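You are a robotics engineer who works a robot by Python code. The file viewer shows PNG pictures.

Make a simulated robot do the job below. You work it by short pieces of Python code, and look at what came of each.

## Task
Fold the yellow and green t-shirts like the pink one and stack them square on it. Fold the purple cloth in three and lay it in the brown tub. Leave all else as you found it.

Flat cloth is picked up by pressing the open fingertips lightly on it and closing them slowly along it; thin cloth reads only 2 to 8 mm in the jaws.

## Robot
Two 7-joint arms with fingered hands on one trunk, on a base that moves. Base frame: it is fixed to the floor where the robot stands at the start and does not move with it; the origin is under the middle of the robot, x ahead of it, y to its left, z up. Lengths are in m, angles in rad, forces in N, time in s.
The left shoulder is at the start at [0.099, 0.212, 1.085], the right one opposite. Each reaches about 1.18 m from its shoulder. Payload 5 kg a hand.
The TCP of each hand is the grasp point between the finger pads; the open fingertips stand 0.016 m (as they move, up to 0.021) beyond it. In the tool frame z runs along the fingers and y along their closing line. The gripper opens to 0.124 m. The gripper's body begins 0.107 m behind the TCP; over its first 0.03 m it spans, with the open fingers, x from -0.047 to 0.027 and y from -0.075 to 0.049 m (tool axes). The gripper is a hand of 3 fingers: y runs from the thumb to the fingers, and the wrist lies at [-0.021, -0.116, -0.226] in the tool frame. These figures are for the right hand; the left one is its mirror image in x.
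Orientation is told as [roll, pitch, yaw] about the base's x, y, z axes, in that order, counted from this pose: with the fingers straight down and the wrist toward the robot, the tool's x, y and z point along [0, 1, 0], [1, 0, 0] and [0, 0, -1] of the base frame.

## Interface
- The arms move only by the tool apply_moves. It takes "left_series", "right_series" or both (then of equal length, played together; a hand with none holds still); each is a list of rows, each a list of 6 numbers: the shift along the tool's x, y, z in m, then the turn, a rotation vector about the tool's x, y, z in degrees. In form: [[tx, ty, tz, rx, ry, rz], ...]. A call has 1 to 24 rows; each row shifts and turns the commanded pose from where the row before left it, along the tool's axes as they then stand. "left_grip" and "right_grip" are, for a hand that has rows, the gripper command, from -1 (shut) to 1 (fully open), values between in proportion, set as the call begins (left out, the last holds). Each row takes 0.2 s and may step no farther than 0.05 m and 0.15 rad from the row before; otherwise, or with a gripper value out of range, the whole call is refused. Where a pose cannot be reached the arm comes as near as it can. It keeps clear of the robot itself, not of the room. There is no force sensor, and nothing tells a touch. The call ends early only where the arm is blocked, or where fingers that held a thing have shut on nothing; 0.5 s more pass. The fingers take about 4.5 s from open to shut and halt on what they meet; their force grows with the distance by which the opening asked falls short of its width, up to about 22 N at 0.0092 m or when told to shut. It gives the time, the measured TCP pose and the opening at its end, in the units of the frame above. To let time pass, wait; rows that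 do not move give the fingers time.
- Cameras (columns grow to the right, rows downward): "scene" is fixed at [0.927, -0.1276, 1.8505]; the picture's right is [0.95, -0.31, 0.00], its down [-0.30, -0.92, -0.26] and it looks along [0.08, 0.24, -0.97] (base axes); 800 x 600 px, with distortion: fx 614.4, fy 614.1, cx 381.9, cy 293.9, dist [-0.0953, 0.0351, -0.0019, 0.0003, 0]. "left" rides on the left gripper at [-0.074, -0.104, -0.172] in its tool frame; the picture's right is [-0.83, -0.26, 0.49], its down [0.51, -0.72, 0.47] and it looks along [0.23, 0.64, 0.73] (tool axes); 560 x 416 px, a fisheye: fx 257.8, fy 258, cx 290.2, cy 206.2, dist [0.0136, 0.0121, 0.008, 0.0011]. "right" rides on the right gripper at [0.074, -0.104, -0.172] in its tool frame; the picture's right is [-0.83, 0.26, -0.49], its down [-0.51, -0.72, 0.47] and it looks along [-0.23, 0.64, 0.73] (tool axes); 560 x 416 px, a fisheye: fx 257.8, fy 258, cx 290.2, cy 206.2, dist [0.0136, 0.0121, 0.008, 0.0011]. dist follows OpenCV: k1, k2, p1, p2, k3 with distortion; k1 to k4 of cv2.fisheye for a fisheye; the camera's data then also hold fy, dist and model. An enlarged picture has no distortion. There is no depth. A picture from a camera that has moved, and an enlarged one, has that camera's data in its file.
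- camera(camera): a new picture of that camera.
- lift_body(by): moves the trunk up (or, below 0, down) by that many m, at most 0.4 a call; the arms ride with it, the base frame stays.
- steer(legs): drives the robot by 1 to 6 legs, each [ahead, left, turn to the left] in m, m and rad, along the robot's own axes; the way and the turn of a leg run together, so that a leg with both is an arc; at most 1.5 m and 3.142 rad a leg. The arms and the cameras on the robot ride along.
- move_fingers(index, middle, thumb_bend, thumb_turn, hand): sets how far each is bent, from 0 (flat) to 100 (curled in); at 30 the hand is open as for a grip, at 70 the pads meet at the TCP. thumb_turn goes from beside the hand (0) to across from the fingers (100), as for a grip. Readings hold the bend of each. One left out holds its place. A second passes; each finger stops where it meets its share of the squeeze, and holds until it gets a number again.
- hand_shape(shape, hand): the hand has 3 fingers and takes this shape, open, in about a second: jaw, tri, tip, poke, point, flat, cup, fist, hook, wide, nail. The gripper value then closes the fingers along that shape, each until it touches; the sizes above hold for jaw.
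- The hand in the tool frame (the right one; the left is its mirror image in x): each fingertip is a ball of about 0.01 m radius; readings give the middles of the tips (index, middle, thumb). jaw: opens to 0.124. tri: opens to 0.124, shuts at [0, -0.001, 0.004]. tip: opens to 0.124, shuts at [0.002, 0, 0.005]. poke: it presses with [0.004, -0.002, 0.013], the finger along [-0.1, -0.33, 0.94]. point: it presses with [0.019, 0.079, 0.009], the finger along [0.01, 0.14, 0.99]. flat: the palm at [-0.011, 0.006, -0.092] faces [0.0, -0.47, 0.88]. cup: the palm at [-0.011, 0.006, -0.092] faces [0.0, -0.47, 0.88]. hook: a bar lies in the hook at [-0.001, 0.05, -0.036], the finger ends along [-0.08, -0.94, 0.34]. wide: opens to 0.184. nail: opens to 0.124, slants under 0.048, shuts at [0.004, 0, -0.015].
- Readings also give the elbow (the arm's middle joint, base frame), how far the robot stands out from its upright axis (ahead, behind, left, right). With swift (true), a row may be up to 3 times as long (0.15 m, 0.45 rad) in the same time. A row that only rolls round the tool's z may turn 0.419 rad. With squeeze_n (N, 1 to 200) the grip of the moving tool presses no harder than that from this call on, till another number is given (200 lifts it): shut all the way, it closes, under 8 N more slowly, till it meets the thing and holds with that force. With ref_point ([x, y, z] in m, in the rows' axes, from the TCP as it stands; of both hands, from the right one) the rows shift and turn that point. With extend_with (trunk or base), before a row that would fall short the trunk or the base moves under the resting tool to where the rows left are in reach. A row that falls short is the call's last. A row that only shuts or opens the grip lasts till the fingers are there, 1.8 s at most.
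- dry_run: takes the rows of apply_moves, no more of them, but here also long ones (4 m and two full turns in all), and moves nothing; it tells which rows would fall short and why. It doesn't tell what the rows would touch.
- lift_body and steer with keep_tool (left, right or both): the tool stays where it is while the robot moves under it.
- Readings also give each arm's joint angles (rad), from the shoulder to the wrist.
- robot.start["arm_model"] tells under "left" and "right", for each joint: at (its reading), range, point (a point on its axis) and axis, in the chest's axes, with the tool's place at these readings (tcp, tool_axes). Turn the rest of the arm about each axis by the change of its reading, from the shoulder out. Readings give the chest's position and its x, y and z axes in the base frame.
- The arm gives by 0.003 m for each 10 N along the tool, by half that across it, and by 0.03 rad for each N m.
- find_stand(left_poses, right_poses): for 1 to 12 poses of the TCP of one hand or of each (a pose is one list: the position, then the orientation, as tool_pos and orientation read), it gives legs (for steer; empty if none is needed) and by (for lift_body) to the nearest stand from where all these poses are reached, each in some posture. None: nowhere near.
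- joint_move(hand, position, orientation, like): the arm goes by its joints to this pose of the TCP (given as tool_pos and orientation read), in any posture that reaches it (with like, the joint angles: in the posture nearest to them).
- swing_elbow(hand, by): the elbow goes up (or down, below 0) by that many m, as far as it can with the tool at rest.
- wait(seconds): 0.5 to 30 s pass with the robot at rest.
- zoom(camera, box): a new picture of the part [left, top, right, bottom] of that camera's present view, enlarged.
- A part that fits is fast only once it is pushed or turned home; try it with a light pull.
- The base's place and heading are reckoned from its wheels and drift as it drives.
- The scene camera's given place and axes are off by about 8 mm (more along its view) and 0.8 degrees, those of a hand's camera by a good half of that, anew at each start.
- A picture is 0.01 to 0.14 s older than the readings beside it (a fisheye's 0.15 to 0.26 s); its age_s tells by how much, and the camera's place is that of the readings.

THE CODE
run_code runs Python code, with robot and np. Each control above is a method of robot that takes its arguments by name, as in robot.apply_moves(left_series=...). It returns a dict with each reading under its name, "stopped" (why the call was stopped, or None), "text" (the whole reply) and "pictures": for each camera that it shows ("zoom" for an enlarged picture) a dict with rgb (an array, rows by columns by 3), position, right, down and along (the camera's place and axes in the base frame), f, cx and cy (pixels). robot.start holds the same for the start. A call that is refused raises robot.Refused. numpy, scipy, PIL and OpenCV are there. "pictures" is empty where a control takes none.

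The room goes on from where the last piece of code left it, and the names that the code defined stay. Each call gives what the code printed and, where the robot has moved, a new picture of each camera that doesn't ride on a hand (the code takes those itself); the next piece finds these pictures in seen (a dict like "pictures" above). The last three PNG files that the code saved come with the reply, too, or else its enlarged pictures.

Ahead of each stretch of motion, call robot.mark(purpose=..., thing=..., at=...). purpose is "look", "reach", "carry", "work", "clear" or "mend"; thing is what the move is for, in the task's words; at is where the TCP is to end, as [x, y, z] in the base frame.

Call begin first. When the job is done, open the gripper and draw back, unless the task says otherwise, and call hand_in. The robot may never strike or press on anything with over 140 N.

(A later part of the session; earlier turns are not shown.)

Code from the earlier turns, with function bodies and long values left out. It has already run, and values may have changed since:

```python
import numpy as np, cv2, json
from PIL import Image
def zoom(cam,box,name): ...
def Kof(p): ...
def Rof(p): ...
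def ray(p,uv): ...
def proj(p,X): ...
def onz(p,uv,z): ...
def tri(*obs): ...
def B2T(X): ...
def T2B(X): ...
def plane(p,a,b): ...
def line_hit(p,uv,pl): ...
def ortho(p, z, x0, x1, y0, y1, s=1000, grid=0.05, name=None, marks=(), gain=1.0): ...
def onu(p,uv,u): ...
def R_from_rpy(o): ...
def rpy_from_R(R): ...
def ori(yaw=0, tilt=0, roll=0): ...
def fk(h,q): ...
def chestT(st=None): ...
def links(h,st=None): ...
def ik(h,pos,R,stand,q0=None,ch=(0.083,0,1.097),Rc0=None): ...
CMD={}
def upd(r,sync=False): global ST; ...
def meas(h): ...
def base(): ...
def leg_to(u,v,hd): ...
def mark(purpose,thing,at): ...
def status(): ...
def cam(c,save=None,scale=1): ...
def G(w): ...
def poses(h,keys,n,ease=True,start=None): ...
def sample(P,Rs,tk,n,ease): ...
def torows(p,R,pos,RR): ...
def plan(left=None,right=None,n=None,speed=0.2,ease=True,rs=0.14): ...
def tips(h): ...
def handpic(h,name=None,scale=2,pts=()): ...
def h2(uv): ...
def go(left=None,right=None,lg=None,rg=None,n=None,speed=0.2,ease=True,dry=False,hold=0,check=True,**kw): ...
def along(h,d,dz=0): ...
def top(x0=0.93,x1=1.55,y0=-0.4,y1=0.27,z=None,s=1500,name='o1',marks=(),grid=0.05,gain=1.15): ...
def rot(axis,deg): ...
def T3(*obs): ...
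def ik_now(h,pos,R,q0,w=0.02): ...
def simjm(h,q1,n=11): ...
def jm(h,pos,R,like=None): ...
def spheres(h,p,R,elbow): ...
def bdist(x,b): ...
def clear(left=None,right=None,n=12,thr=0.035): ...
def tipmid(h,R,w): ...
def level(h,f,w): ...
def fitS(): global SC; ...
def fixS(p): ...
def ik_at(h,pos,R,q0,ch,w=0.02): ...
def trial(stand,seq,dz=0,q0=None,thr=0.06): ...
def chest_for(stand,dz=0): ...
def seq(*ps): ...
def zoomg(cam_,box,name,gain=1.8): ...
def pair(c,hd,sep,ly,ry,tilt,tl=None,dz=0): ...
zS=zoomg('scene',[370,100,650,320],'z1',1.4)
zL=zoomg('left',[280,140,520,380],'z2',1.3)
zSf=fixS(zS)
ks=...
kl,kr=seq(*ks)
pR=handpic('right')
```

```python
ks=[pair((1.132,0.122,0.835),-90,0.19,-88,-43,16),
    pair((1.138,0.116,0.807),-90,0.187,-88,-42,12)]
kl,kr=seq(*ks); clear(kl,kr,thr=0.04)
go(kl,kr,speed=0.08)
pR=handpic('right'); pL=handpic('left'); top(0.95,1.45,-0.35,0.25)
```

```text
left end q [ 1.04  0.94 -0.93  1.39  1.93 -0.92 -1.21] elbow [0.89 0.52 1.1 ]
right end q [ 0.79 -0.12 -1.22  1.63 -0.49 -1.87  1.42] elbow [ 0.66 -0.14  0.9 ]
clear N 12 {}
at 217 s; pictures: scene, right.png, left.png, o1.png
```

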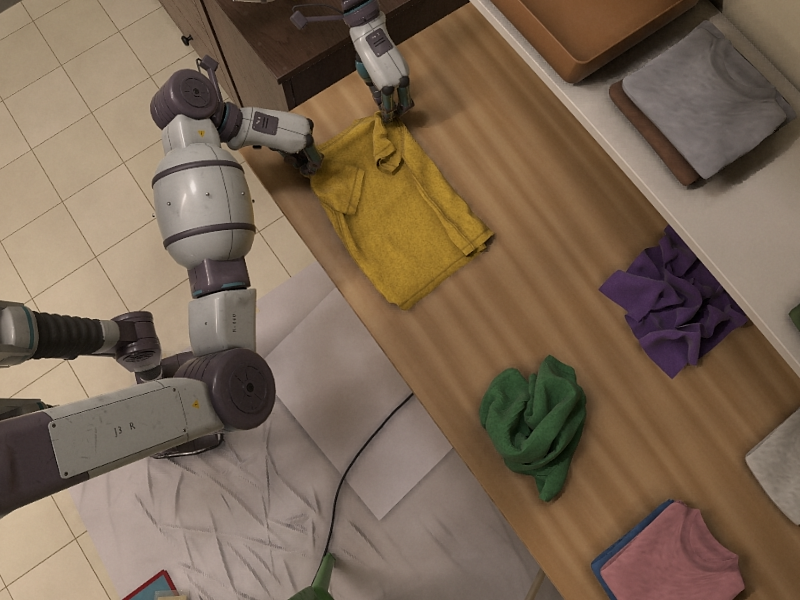

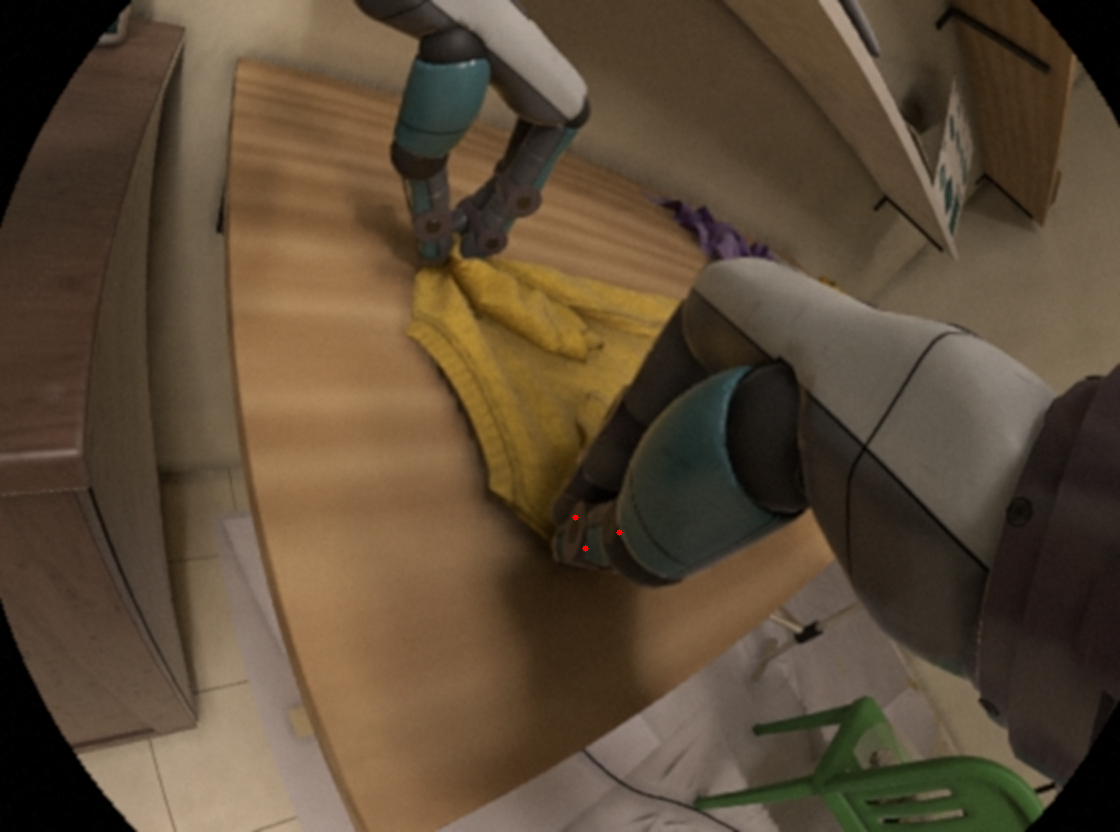

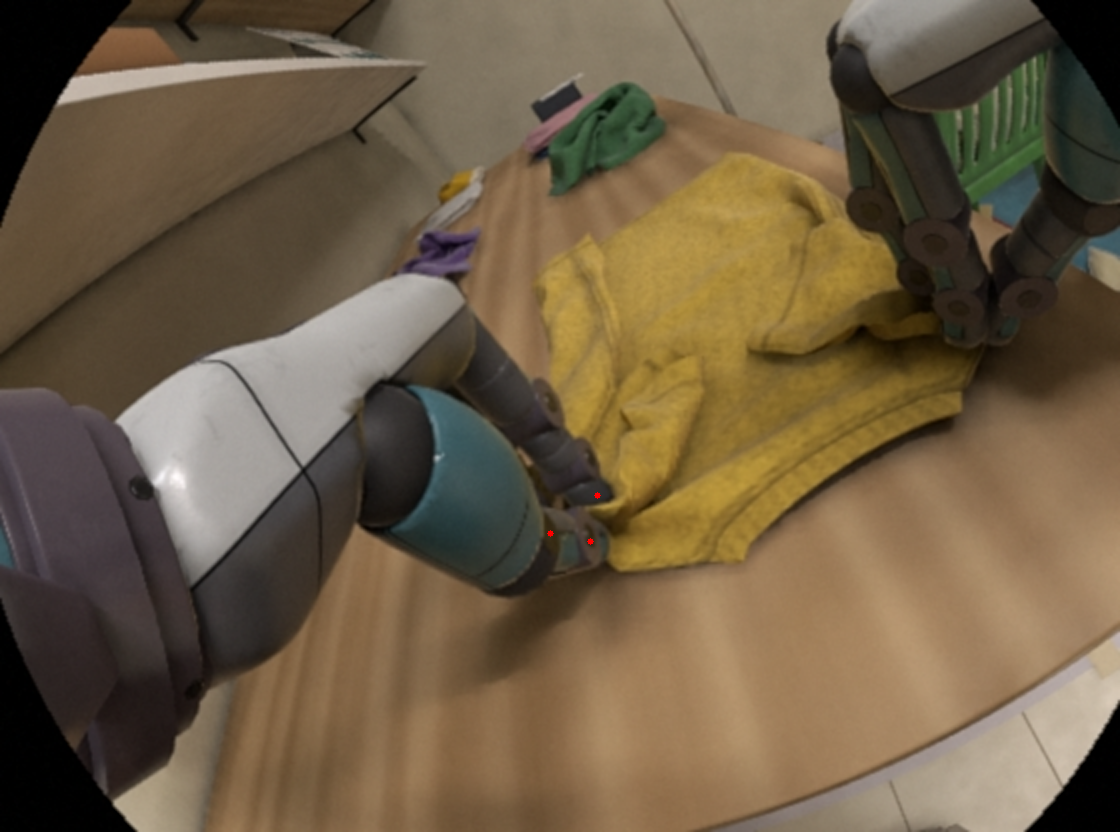

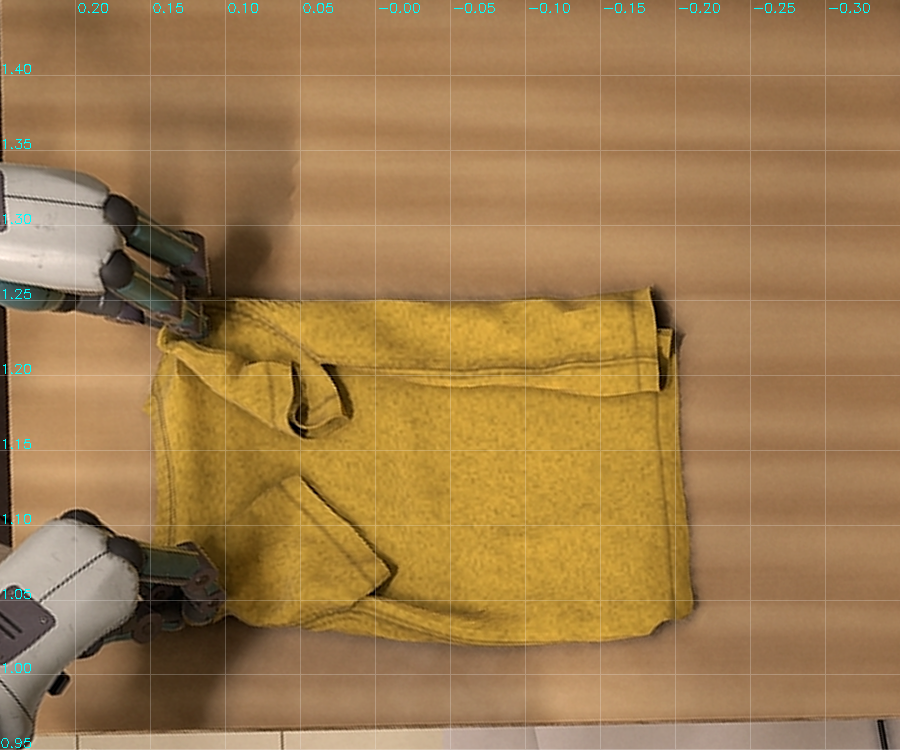

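```python
mark('reach','yellow t-shirt',(1.035,-0.18,0.80))
go(right=[(along('right',-0.008,0.001),None)],rg=G(0.03),n=5)
Rh=ori(7,15)
keys=[(CMD['right'][0]+[-0.008,0.004,0.045],None),((1.02,-0.03,0.875),ori(-15,14)),((1.02,-0.175,0.845),Rh)]
clear(None,keys)
go(right=keys,rg=G(0.045),speed=0.22)
pR=handpic('right'); zR=zoomg('right',[200,220,340,360],'z1',1.4); top(0.95,1.45,-0.35,0.25)
```

```text
left end q [ 1.03  0.94 -0.93  1.39  1.93 -0.92 -1.21] elbow [0.89 0.52 1.1 ]
right end q [ 0.96  0.77 -1.15  2.1   0.22 -0.96  0.89] elbow [ 0.53 -0.52  1.03]
clear N 12 {}
at 221 s; pictures: scene, right.png, z1.png, o1.png
```

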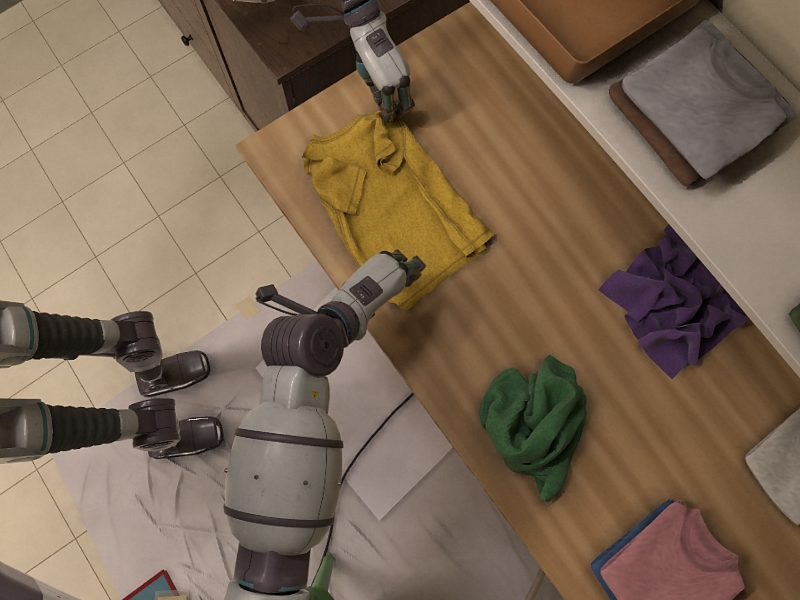

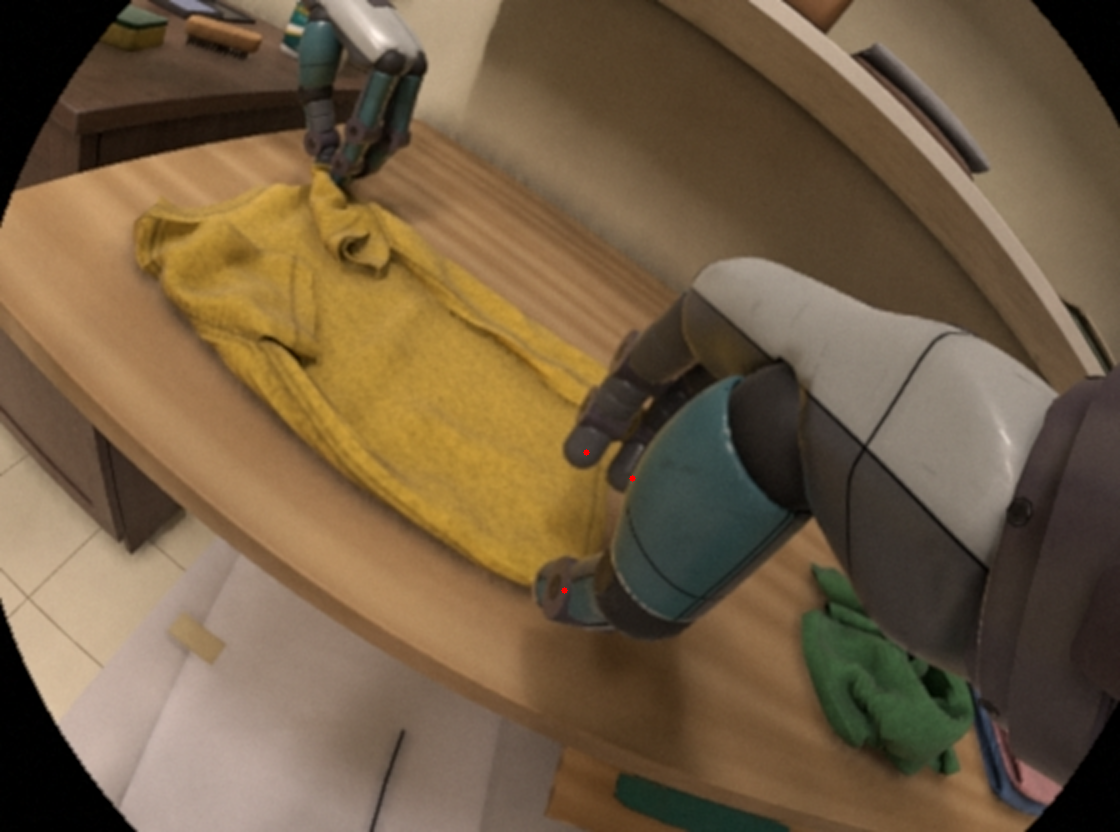

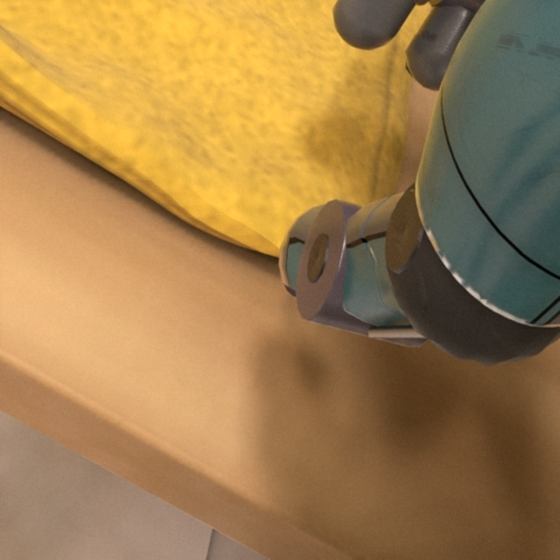

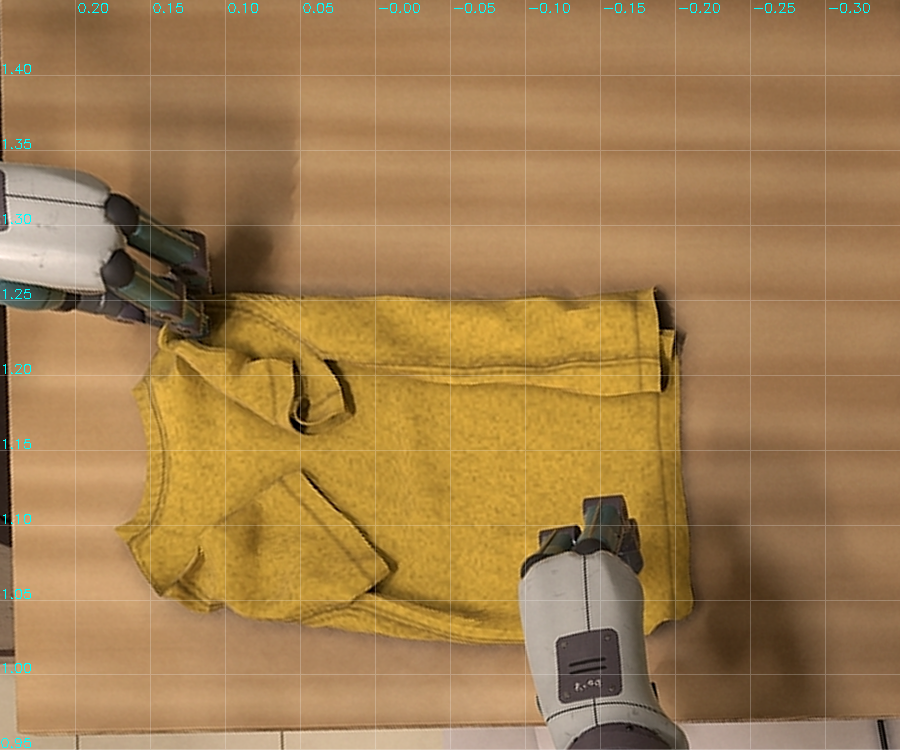

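```python
mark('work','yellow t-shirt',(1.188,0.114,0.812))
Rl=ori(-88,10)
go(left=[((1.222,0.115,0.825),Rl),((1.203,0.114,0.826),Rl),((1.188,0.113,0.812),Rl)],speed=0.07)
pL=handpic('left'); zR=zoomg('right',[110,50,230,170],'z1',1.3); top(0.95,1.45,-0.35,0.25)
```

```text
at 223 s; pictures: scene, left.png, z1.png, o1.png
```

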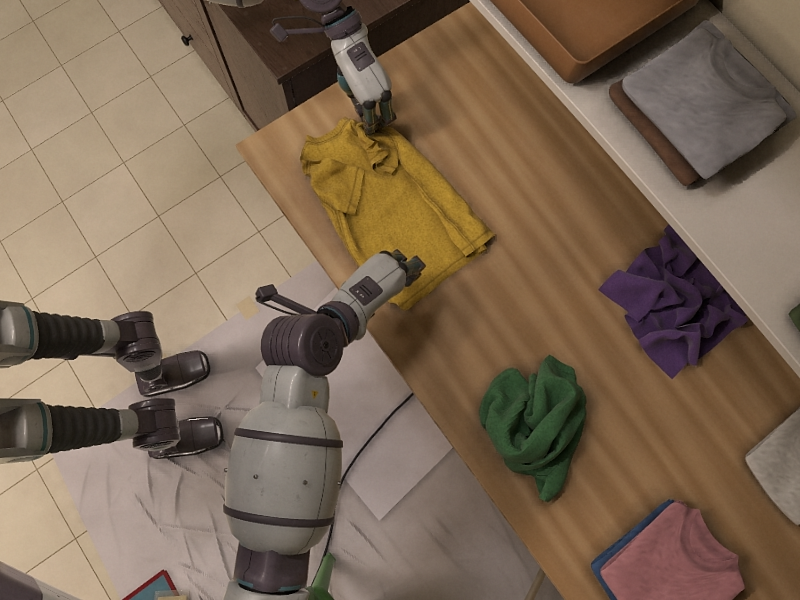

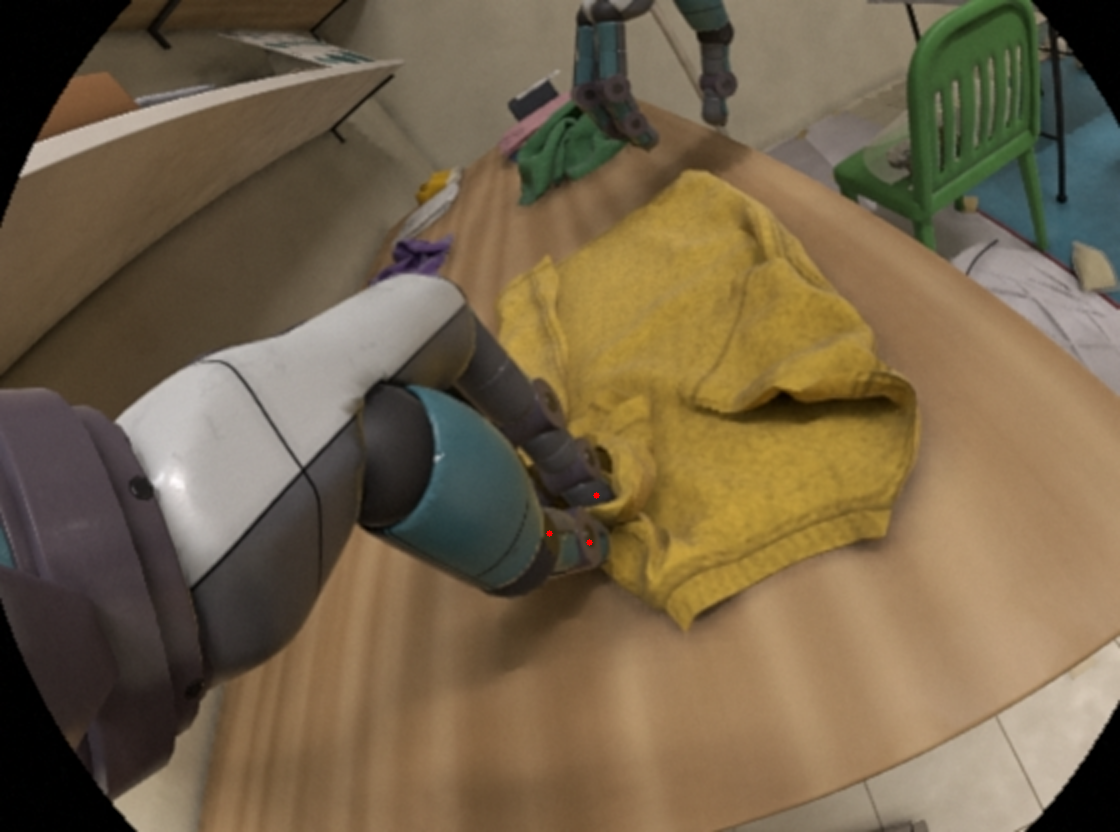

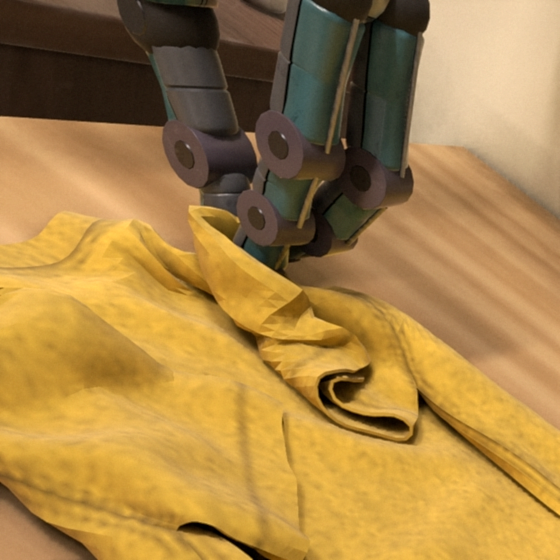

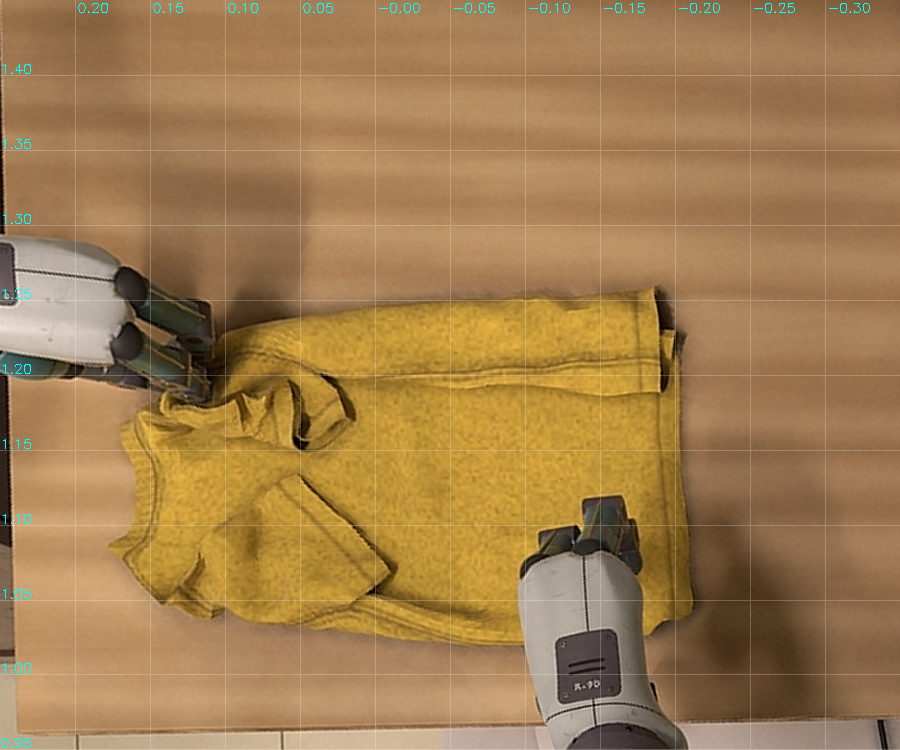

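```python
pR=cam('right'); ortho(pR,0.787,0.98,1.14,-0.24,0.18,s=2400,name='o2',gain=1.3,grid=0.02)
zR=zoomg('right',[110,150,260,300],'z1',1.3); zL=zoomg('left',[320,70,440,190],'z2',1.2)
```

```text
at 223 s; pictures: o2.png, z1.png, z2.png
```

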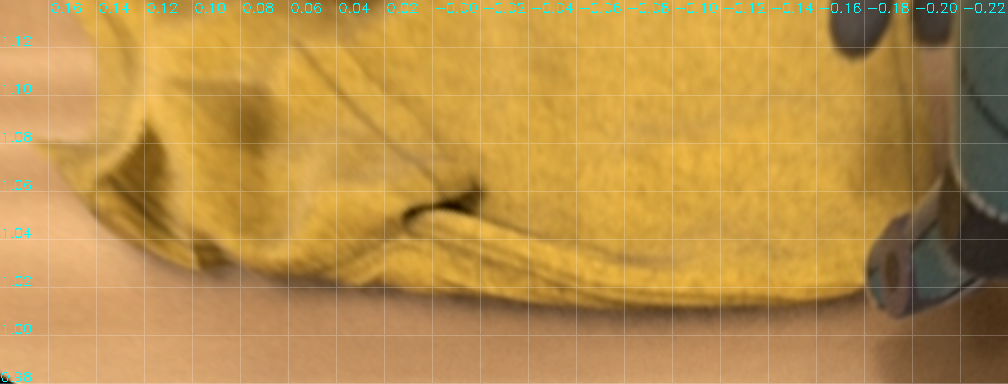

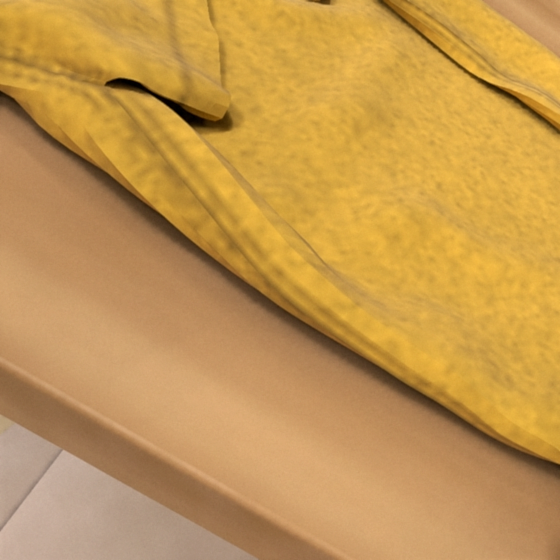

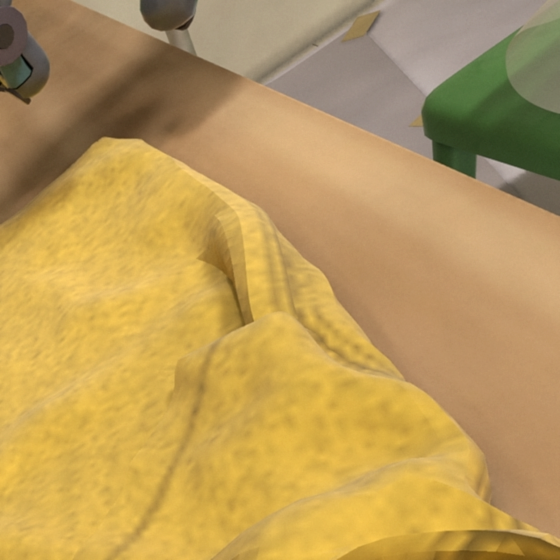

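```python
def pinch_keys(h,pin,Rf,w0,pinned='index',N=None):
    # pin: centre of the pinned tip (T frame); Rf(s): orientation at closing fraction s
    N=N or max(3,int(round(w0/0.0055)))
    ks=[]
    for i in range(N+1):
        s=i/N; R=Rf(s); ti,tt=tipmid(h,R,w0*(1-s)); ks.append((np.array(pin)-(ti if pinned=='index' else tt),R))
    return ks
Rf=lambda s: ori(5,1-14*max(0,(s-0.35)/0.65))
ks=pinch_keys('right',(1.053,-0.160,0.7900),Rf,0.032)
print([k[0].round(3).tolist() for k in ks])
mark('reach','yellow t-shirt',ks[0][0])
go(right=[(ks[0][0]+[-0.002,0,0.02],ori(5,5)),ks[0]],rg=G(0.032),n=6)
print(tips('right').round(4))
zR=zoomg('right',[220,190,340,320],'z1',1.3)
go(right=ks[1:],rg=-1,n=6,ease=False,hold=3)
print(tips('right').round(4))
mark('work','yellow t-shirt',(1.13,-0.165,0.81))
go(right=[((1.047,-0.168,0.815),ori(5,-13)),((1.065,-0.166,0.838),ori(5,-15))],speed=0.08)
pR=handpic('right'); zL=zoomg('left',[270,40,440,190],'z2',1.2)
```

```text
[[1.028, -0.171, 0.794], [1.03, -0.171, 0.794], [1.033, -0.171, 0.794], [1.036, -0.171, 0.795], [1.039, -0.17, 0.796], [1.042, -0.17, 0.797], [1.045, -0.17, 0.797]]
[[ 1.0517 -0.1605  0.7916]
 [ 1.0539 -0.1849  0.7919]
 [ 1.0021 -0.1737  0.7908]]
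[[ 1.0478 -0.1609  0.7905]
 [ 1.0474 -0.1858  0.7924]
 [ 1.031  -0.1714  0.7967]]
at 228 s; pictures: scene, z1.png, right.png, z2.png
```

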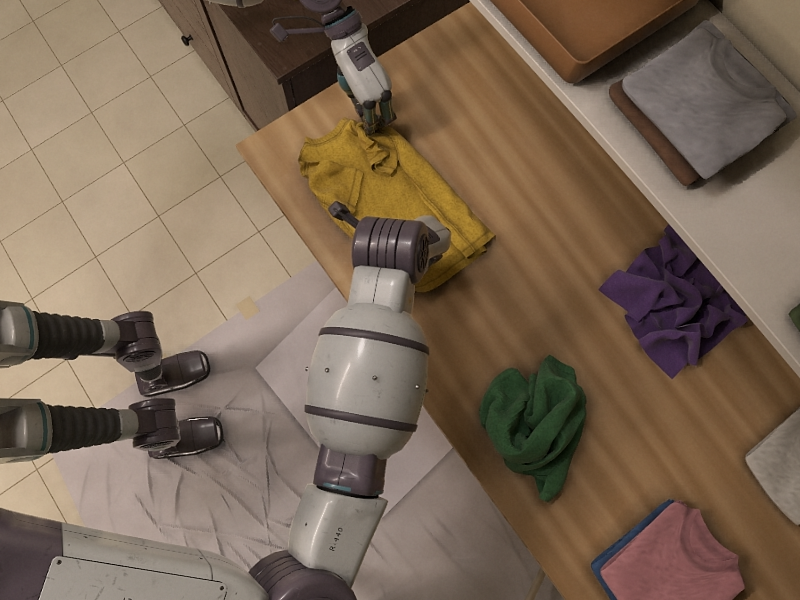

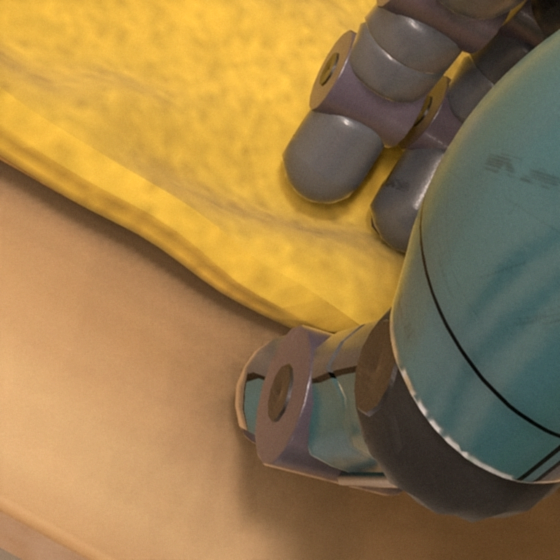

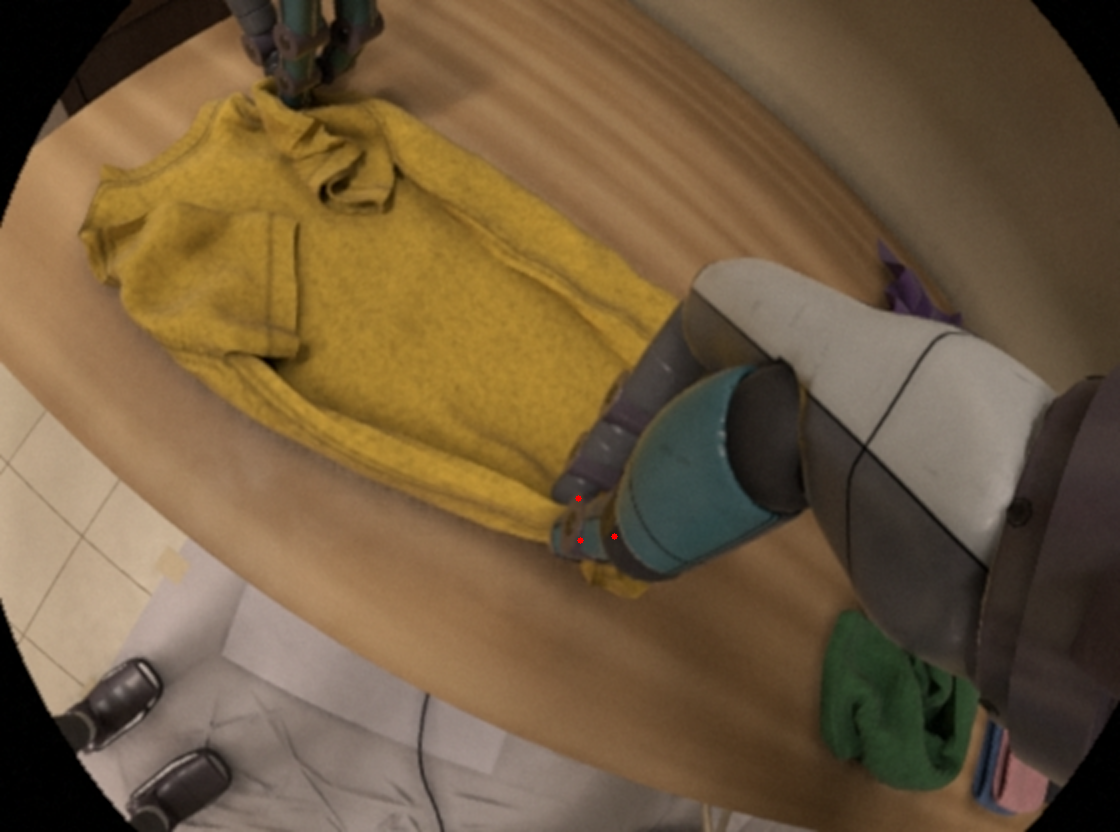

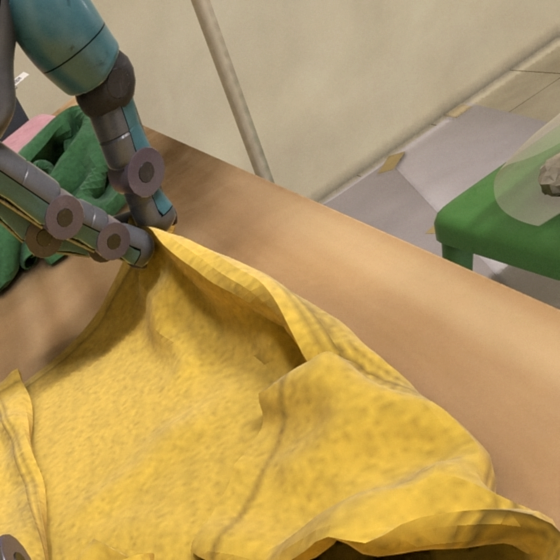

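```python
keys=[((1.092,-0.165,0.841),ori(5,-20)),((1.118,-0.163,0.83),ori(5,-26)),((1.133,-0.162,0.814),ori(5,-30))]
clear(None,keys)
go(right=keys,speed=0.07)
pR=handpic('right'); zL=zoomg('left',[240,40,440,220],'z2',1.2)
ortho(pR,0.785,0.98,1.3,-0.26,0.2,s=2000,name='o2',gain=1.3,grid=0.02)
```

```text
left end q [ 1.02  1.01 -0.98  1.55  1.87 -0.85 -1.09] elbow [0.88 0.55 1.12]
right end q [ 1.37  0.32 -1.27  1.33  1.   -1.45  0.51] elbow [ 0.76 -0.4   1.09]
clear N 12 {}
at 231 s; pictures: scene, right.png, z2.png, o2.png
```

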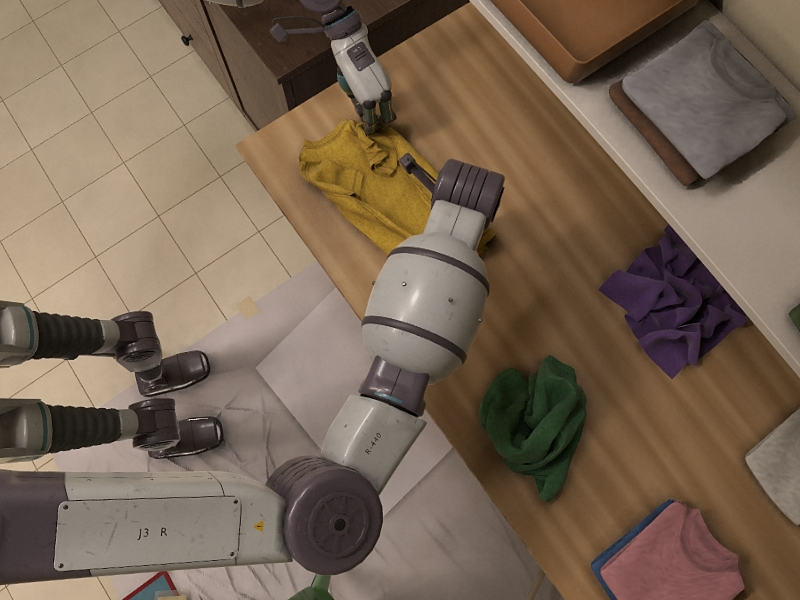

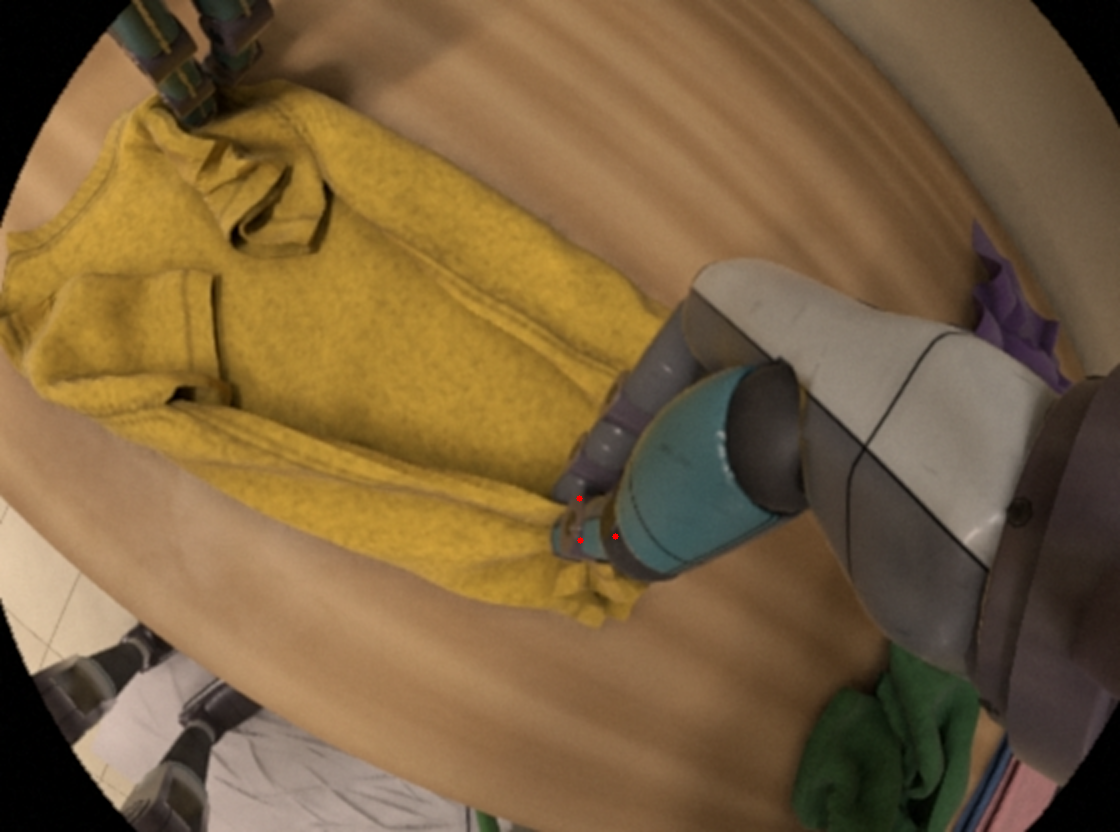

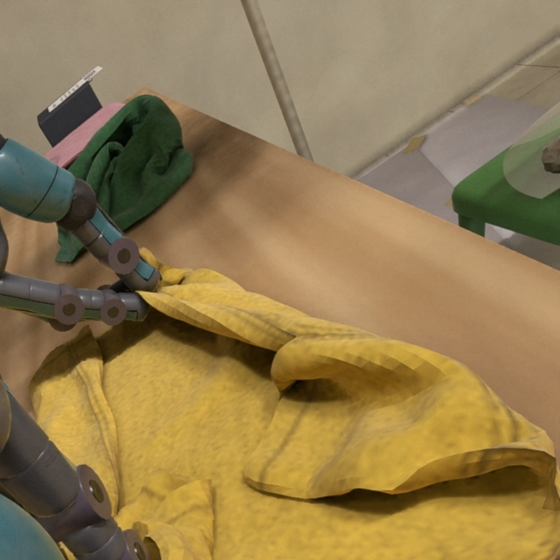

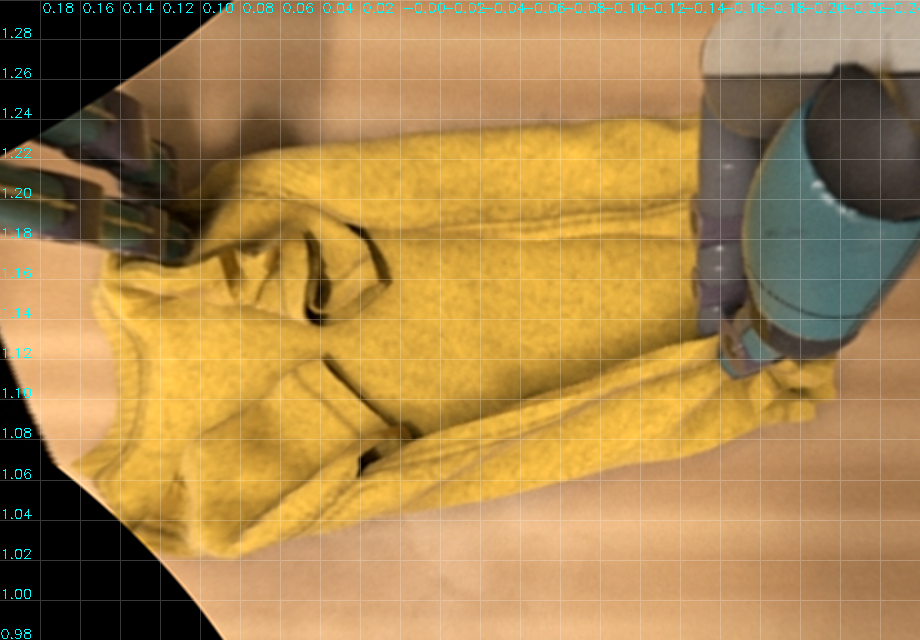

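```python
mark('clear','yellow t-shirt',(1.15,-0.16,0.86))
Rc_=ori(5,-30)
go(right=[((1.134,-0.163,0.807),Rc_),((1.142,-0.162,0.810),Rc_)],rg=G(0.026),n=6)
keys=[((1.156,-0.16,0.83),Rc_),((1.15,-0.12,0.875),ori(0,-15)),((1.10,0.02,0.885),ori(-25,3)),((1.07,0.10,0.86),ori(-42,12))]
kl=[(CMD['left'][0]+[0.014,0,0],None)]
clear(kl,keys,thr=0.04)
mark('reach','yellow t-shirt',(1.07,0.10,0.81))
go(kl,keys,rg=G(0.034),speed=0.22)
pR=handpic('right'); zL=zoomg('left',[290,110,490,330],'z2',1.2); top(0.95,1.45,-0.35,0.25)
```

```text
left end q [ 1.04  0.99 -0.98  1.5   1.88 -0.87 -1.11] elbow [0.88 0.54 1.11]
right end q [ 1.32 -0.04 -1.6   1.67  0.19 -1.99  1.89] elbow [ 0.81 -0.23  1.06]
clear N 12 {}
at 235 s; pictures: scene, right.png, z2.png, o1.png
```

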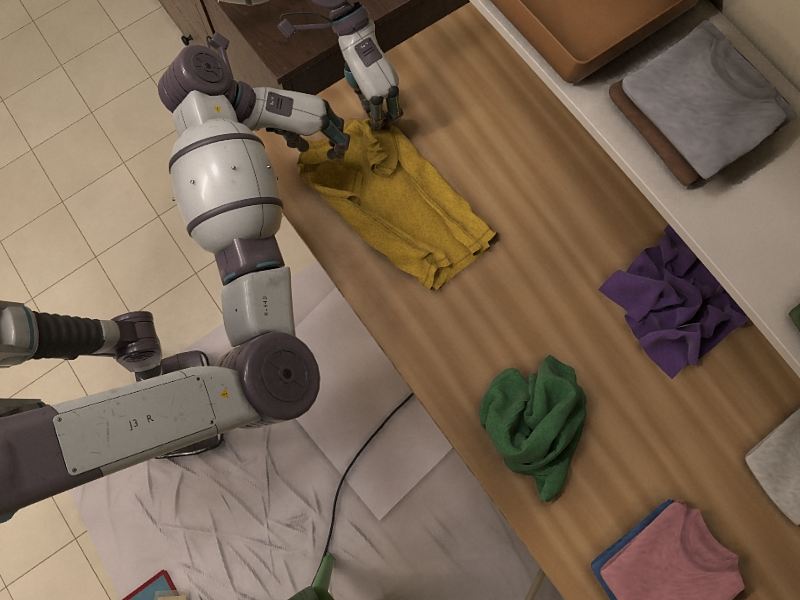

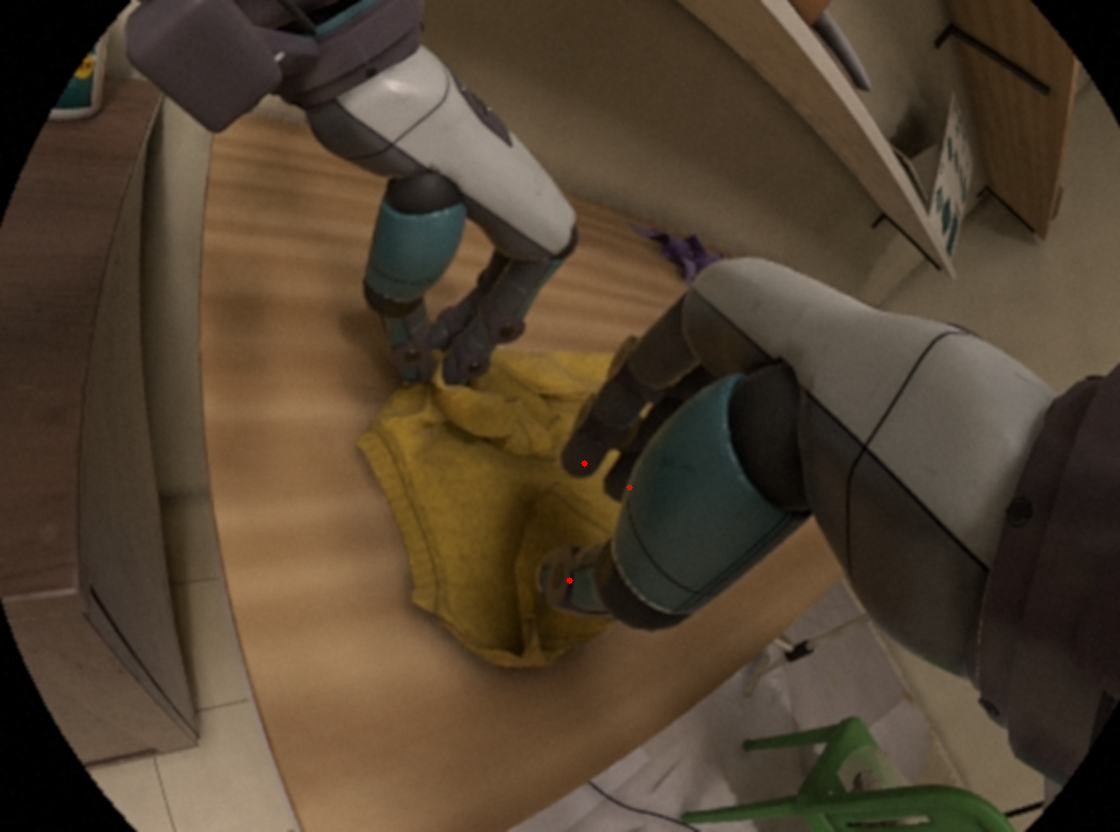

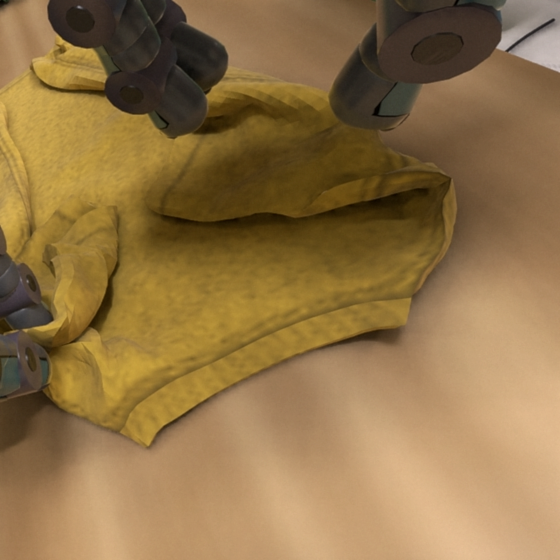

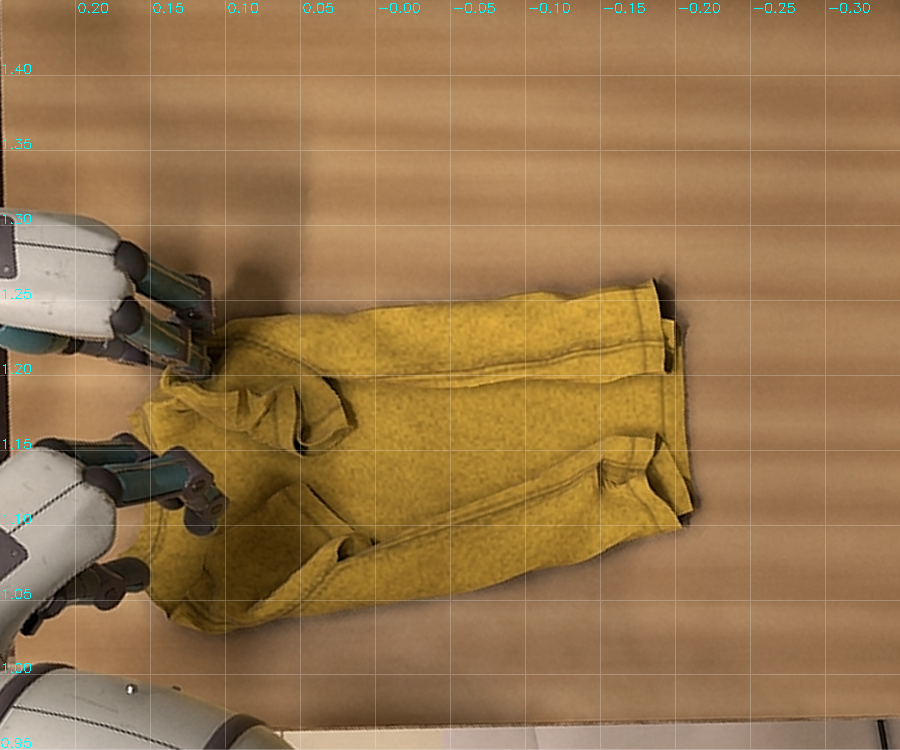

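```python
zR=zoomg('right',[170,180,330,345],'z1',1.9)
im=np.clip(zR['rgb']*1.9,0,255).astype(np.uint8).copy()
for uv,col in [((440,178),(255,0,0)),((380,185),(0,0,255)),((305,213),(0,160,0)),((160,212),(255,0,255))]:
    for z in (0.78,0.79,0.80,0.81):
        X=onz(zL,[uv],z); q=proj(zR,X)[0]; cv2.circle(im,(int(q[0]),int(q[1])),3,col,-1)
    print(uv,[B2T(onz(zL,[uv],z))[0].round(3).tolist() for z in (0.78,0.79,0.80,0.81)])
Image.fromarray(im).save('z1.png'); status()
```

```text
(440, 178) [[1.029, 0.111, 0.78], [1.034, 0.118, 0.79], [1.039, 0.126, 0.8], [1.044, 0.133, 0.81]]
(380, 185) [[1.044, 0.102, 0.78], [1.049, 0.109, 0.79], [1.053, 0.117, 0.8], [1.057, 0.125, 0.81]]
(305, 213) [[1.072, 0.097, 0.78], [1.075, 0.105, 0.79], [1.078, 0.113, 0.8], [1.081, 0.121, 0.81]]
(160, 212) [[1.123, 0.054, 0.78], [1.123, 0.065, 0.79], [1.123, 0.075, 0.8], [1.123, 0.085, 0.81]]
t 235.3 base [  0.449   0.063 -20.054] chest [0.4744 0.0538 1.3245]
left tcp [1.2015 0.1125 0.8121] err [-0.0005 -0.0005  0.0001] rot err [ 0.001 -0.002 -0.001] w 0.0 elbow [0.88 0.54 1.11] q [ 1.03  0.99 -0.97  1.51  1.87 -0.87 -1.11] bend [69.0, 72.0, 70.0, 100.0]
right tcp [1.0692 0.1    0.8611] err [-0.0008 -0.      0.0011] rot err [ 0.003 -0.001  0.009] w 0.0328 elbow [ 0.78 -0.22  1.01] q [ 1.2  -0.04 -1.49  1.68  0.03 -2.    1.75] bend [59.0, 59.0, 59.0, 100.0]
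at 235 s; pictures: z1.png
```

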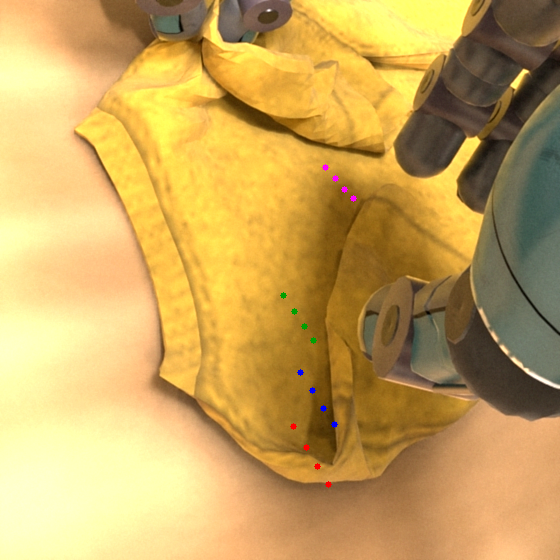

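```python
for z in (0.795,0.805,0.815): print(z,B2T(onz(zR,[(333,462),(330,400),(328,320),(345,240),(362,200)],z)).round(3)[:,:2].tolist())
zS=fixS(robot.zoom(camera='scene',box=[285,120,405,220])['pictures']['zoom']); im=np.clip(zS['rgb']*1.6,0,255).astype(np.uint8).copy()
for uv,col in [((333,462),(255,0,0)),((330,400),(0,0,255)),((328,320),(0,160,0)),((362,200),(255,0,255))]:
    for z in (0.785,0.795,0.805,0.815):
        q=proj(zS,onz(zR,[uv],z))[0]; cv2.circle(im,(int(q[0]),int(q[1])),3,col,-1)
Image.fromarray(im).save('z2.png')
```

```text
0.795 [[1.033, 0.116], [1.049, 0.109], [1.074, 0.099], [1.1, 0.079], [1.115, 0.063]]
0.805 [[1.032, 0.122], [1.048, 0.116], [1.071, 0.106], [1.096, 0.086], [1.11, 0.072]]
0.815 [[1.031, 0.128], [1.046, 0.122], [1.068, 0.113], [1.092, 0.094], [1.106, 0.08]]
at 235 s; pictures: z2.png
```

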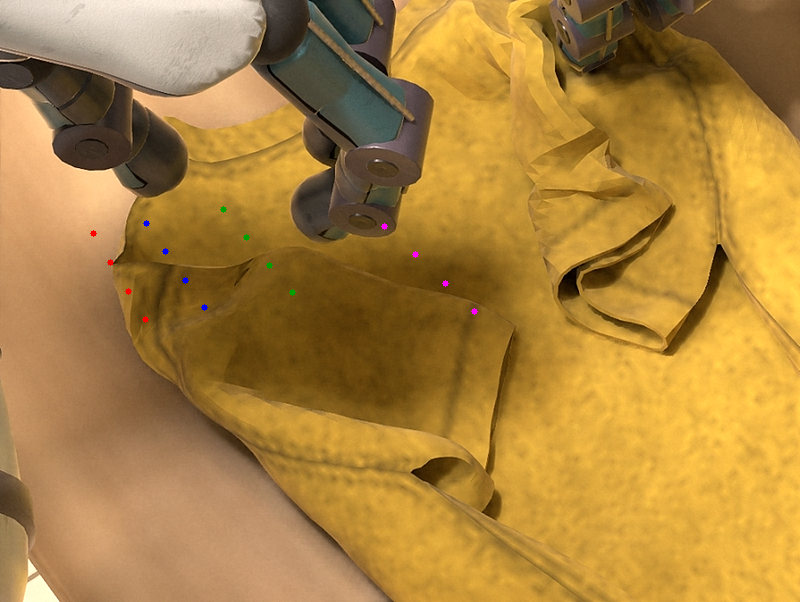

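```python
rid=[(225,385),(300,405),(380,425),(450,440),(490,480)]
for z in (0.795,0.805): print(z,B2T(onz(zS,rid,z)).round(3)[:,:2].tolist())
print('outline',B2T(onz(zS,[(135,350),(190,400),(260,462),(330,545)],0.785)).round(3)[:,:2].tolist())
im=np.clip(zL['rgb']*1.3,0,255).astype(np.uint8).copy()
for z,col in ((0.795,(255,0,0)),(0.805,(0,160,0)),(0.815,(0,0,255))):
    for q in proj(zL,onz(zS,rid,z)): cv2.circle(im,(int(q[0]),int(q[1])),3,col,-1)
Image.fromarray(im).save('z1.png')
Ra=ori(22,5)
clear(None,[((1.05,0.06,0.85),Ra),((1.052,0.055,0.80),Ra),((1.10,0.06,0.81),ori(15,-5))],thr=0.05)
```

```text
0.795 [[1.04, 0.073], [1.056, 0.054], [1.072, 0.035], [1.087, 0.018], [1.09, 0.0]]
0.805 [[1.039, 0.068], [1.054, 0.049], [1.07, 0.03], [1.085, 0.014], [1.087, -0.004]]
outline [[1.026, 0.103], [1.03, 0.079], [1.037, 0.049], [1.04, 0.014]]
left end q [ 1.03  0.99 -0.97  1.51  1.87 -0.87 -1.11] elbow [0.88 0.54 1.11]
right end q [ 1.42  0.23 -1.59  1.66  0.64 -1.14  0.97] elbow [ 0.79 -0.36  1.1 ]
clear N 14 {('LR', 'knuckle', 'knuckle'): (0.011, 13), ('LR', 'palm', 'knuckle'): (0.046, 13)}
at 235 s; pictures: z1.png
```

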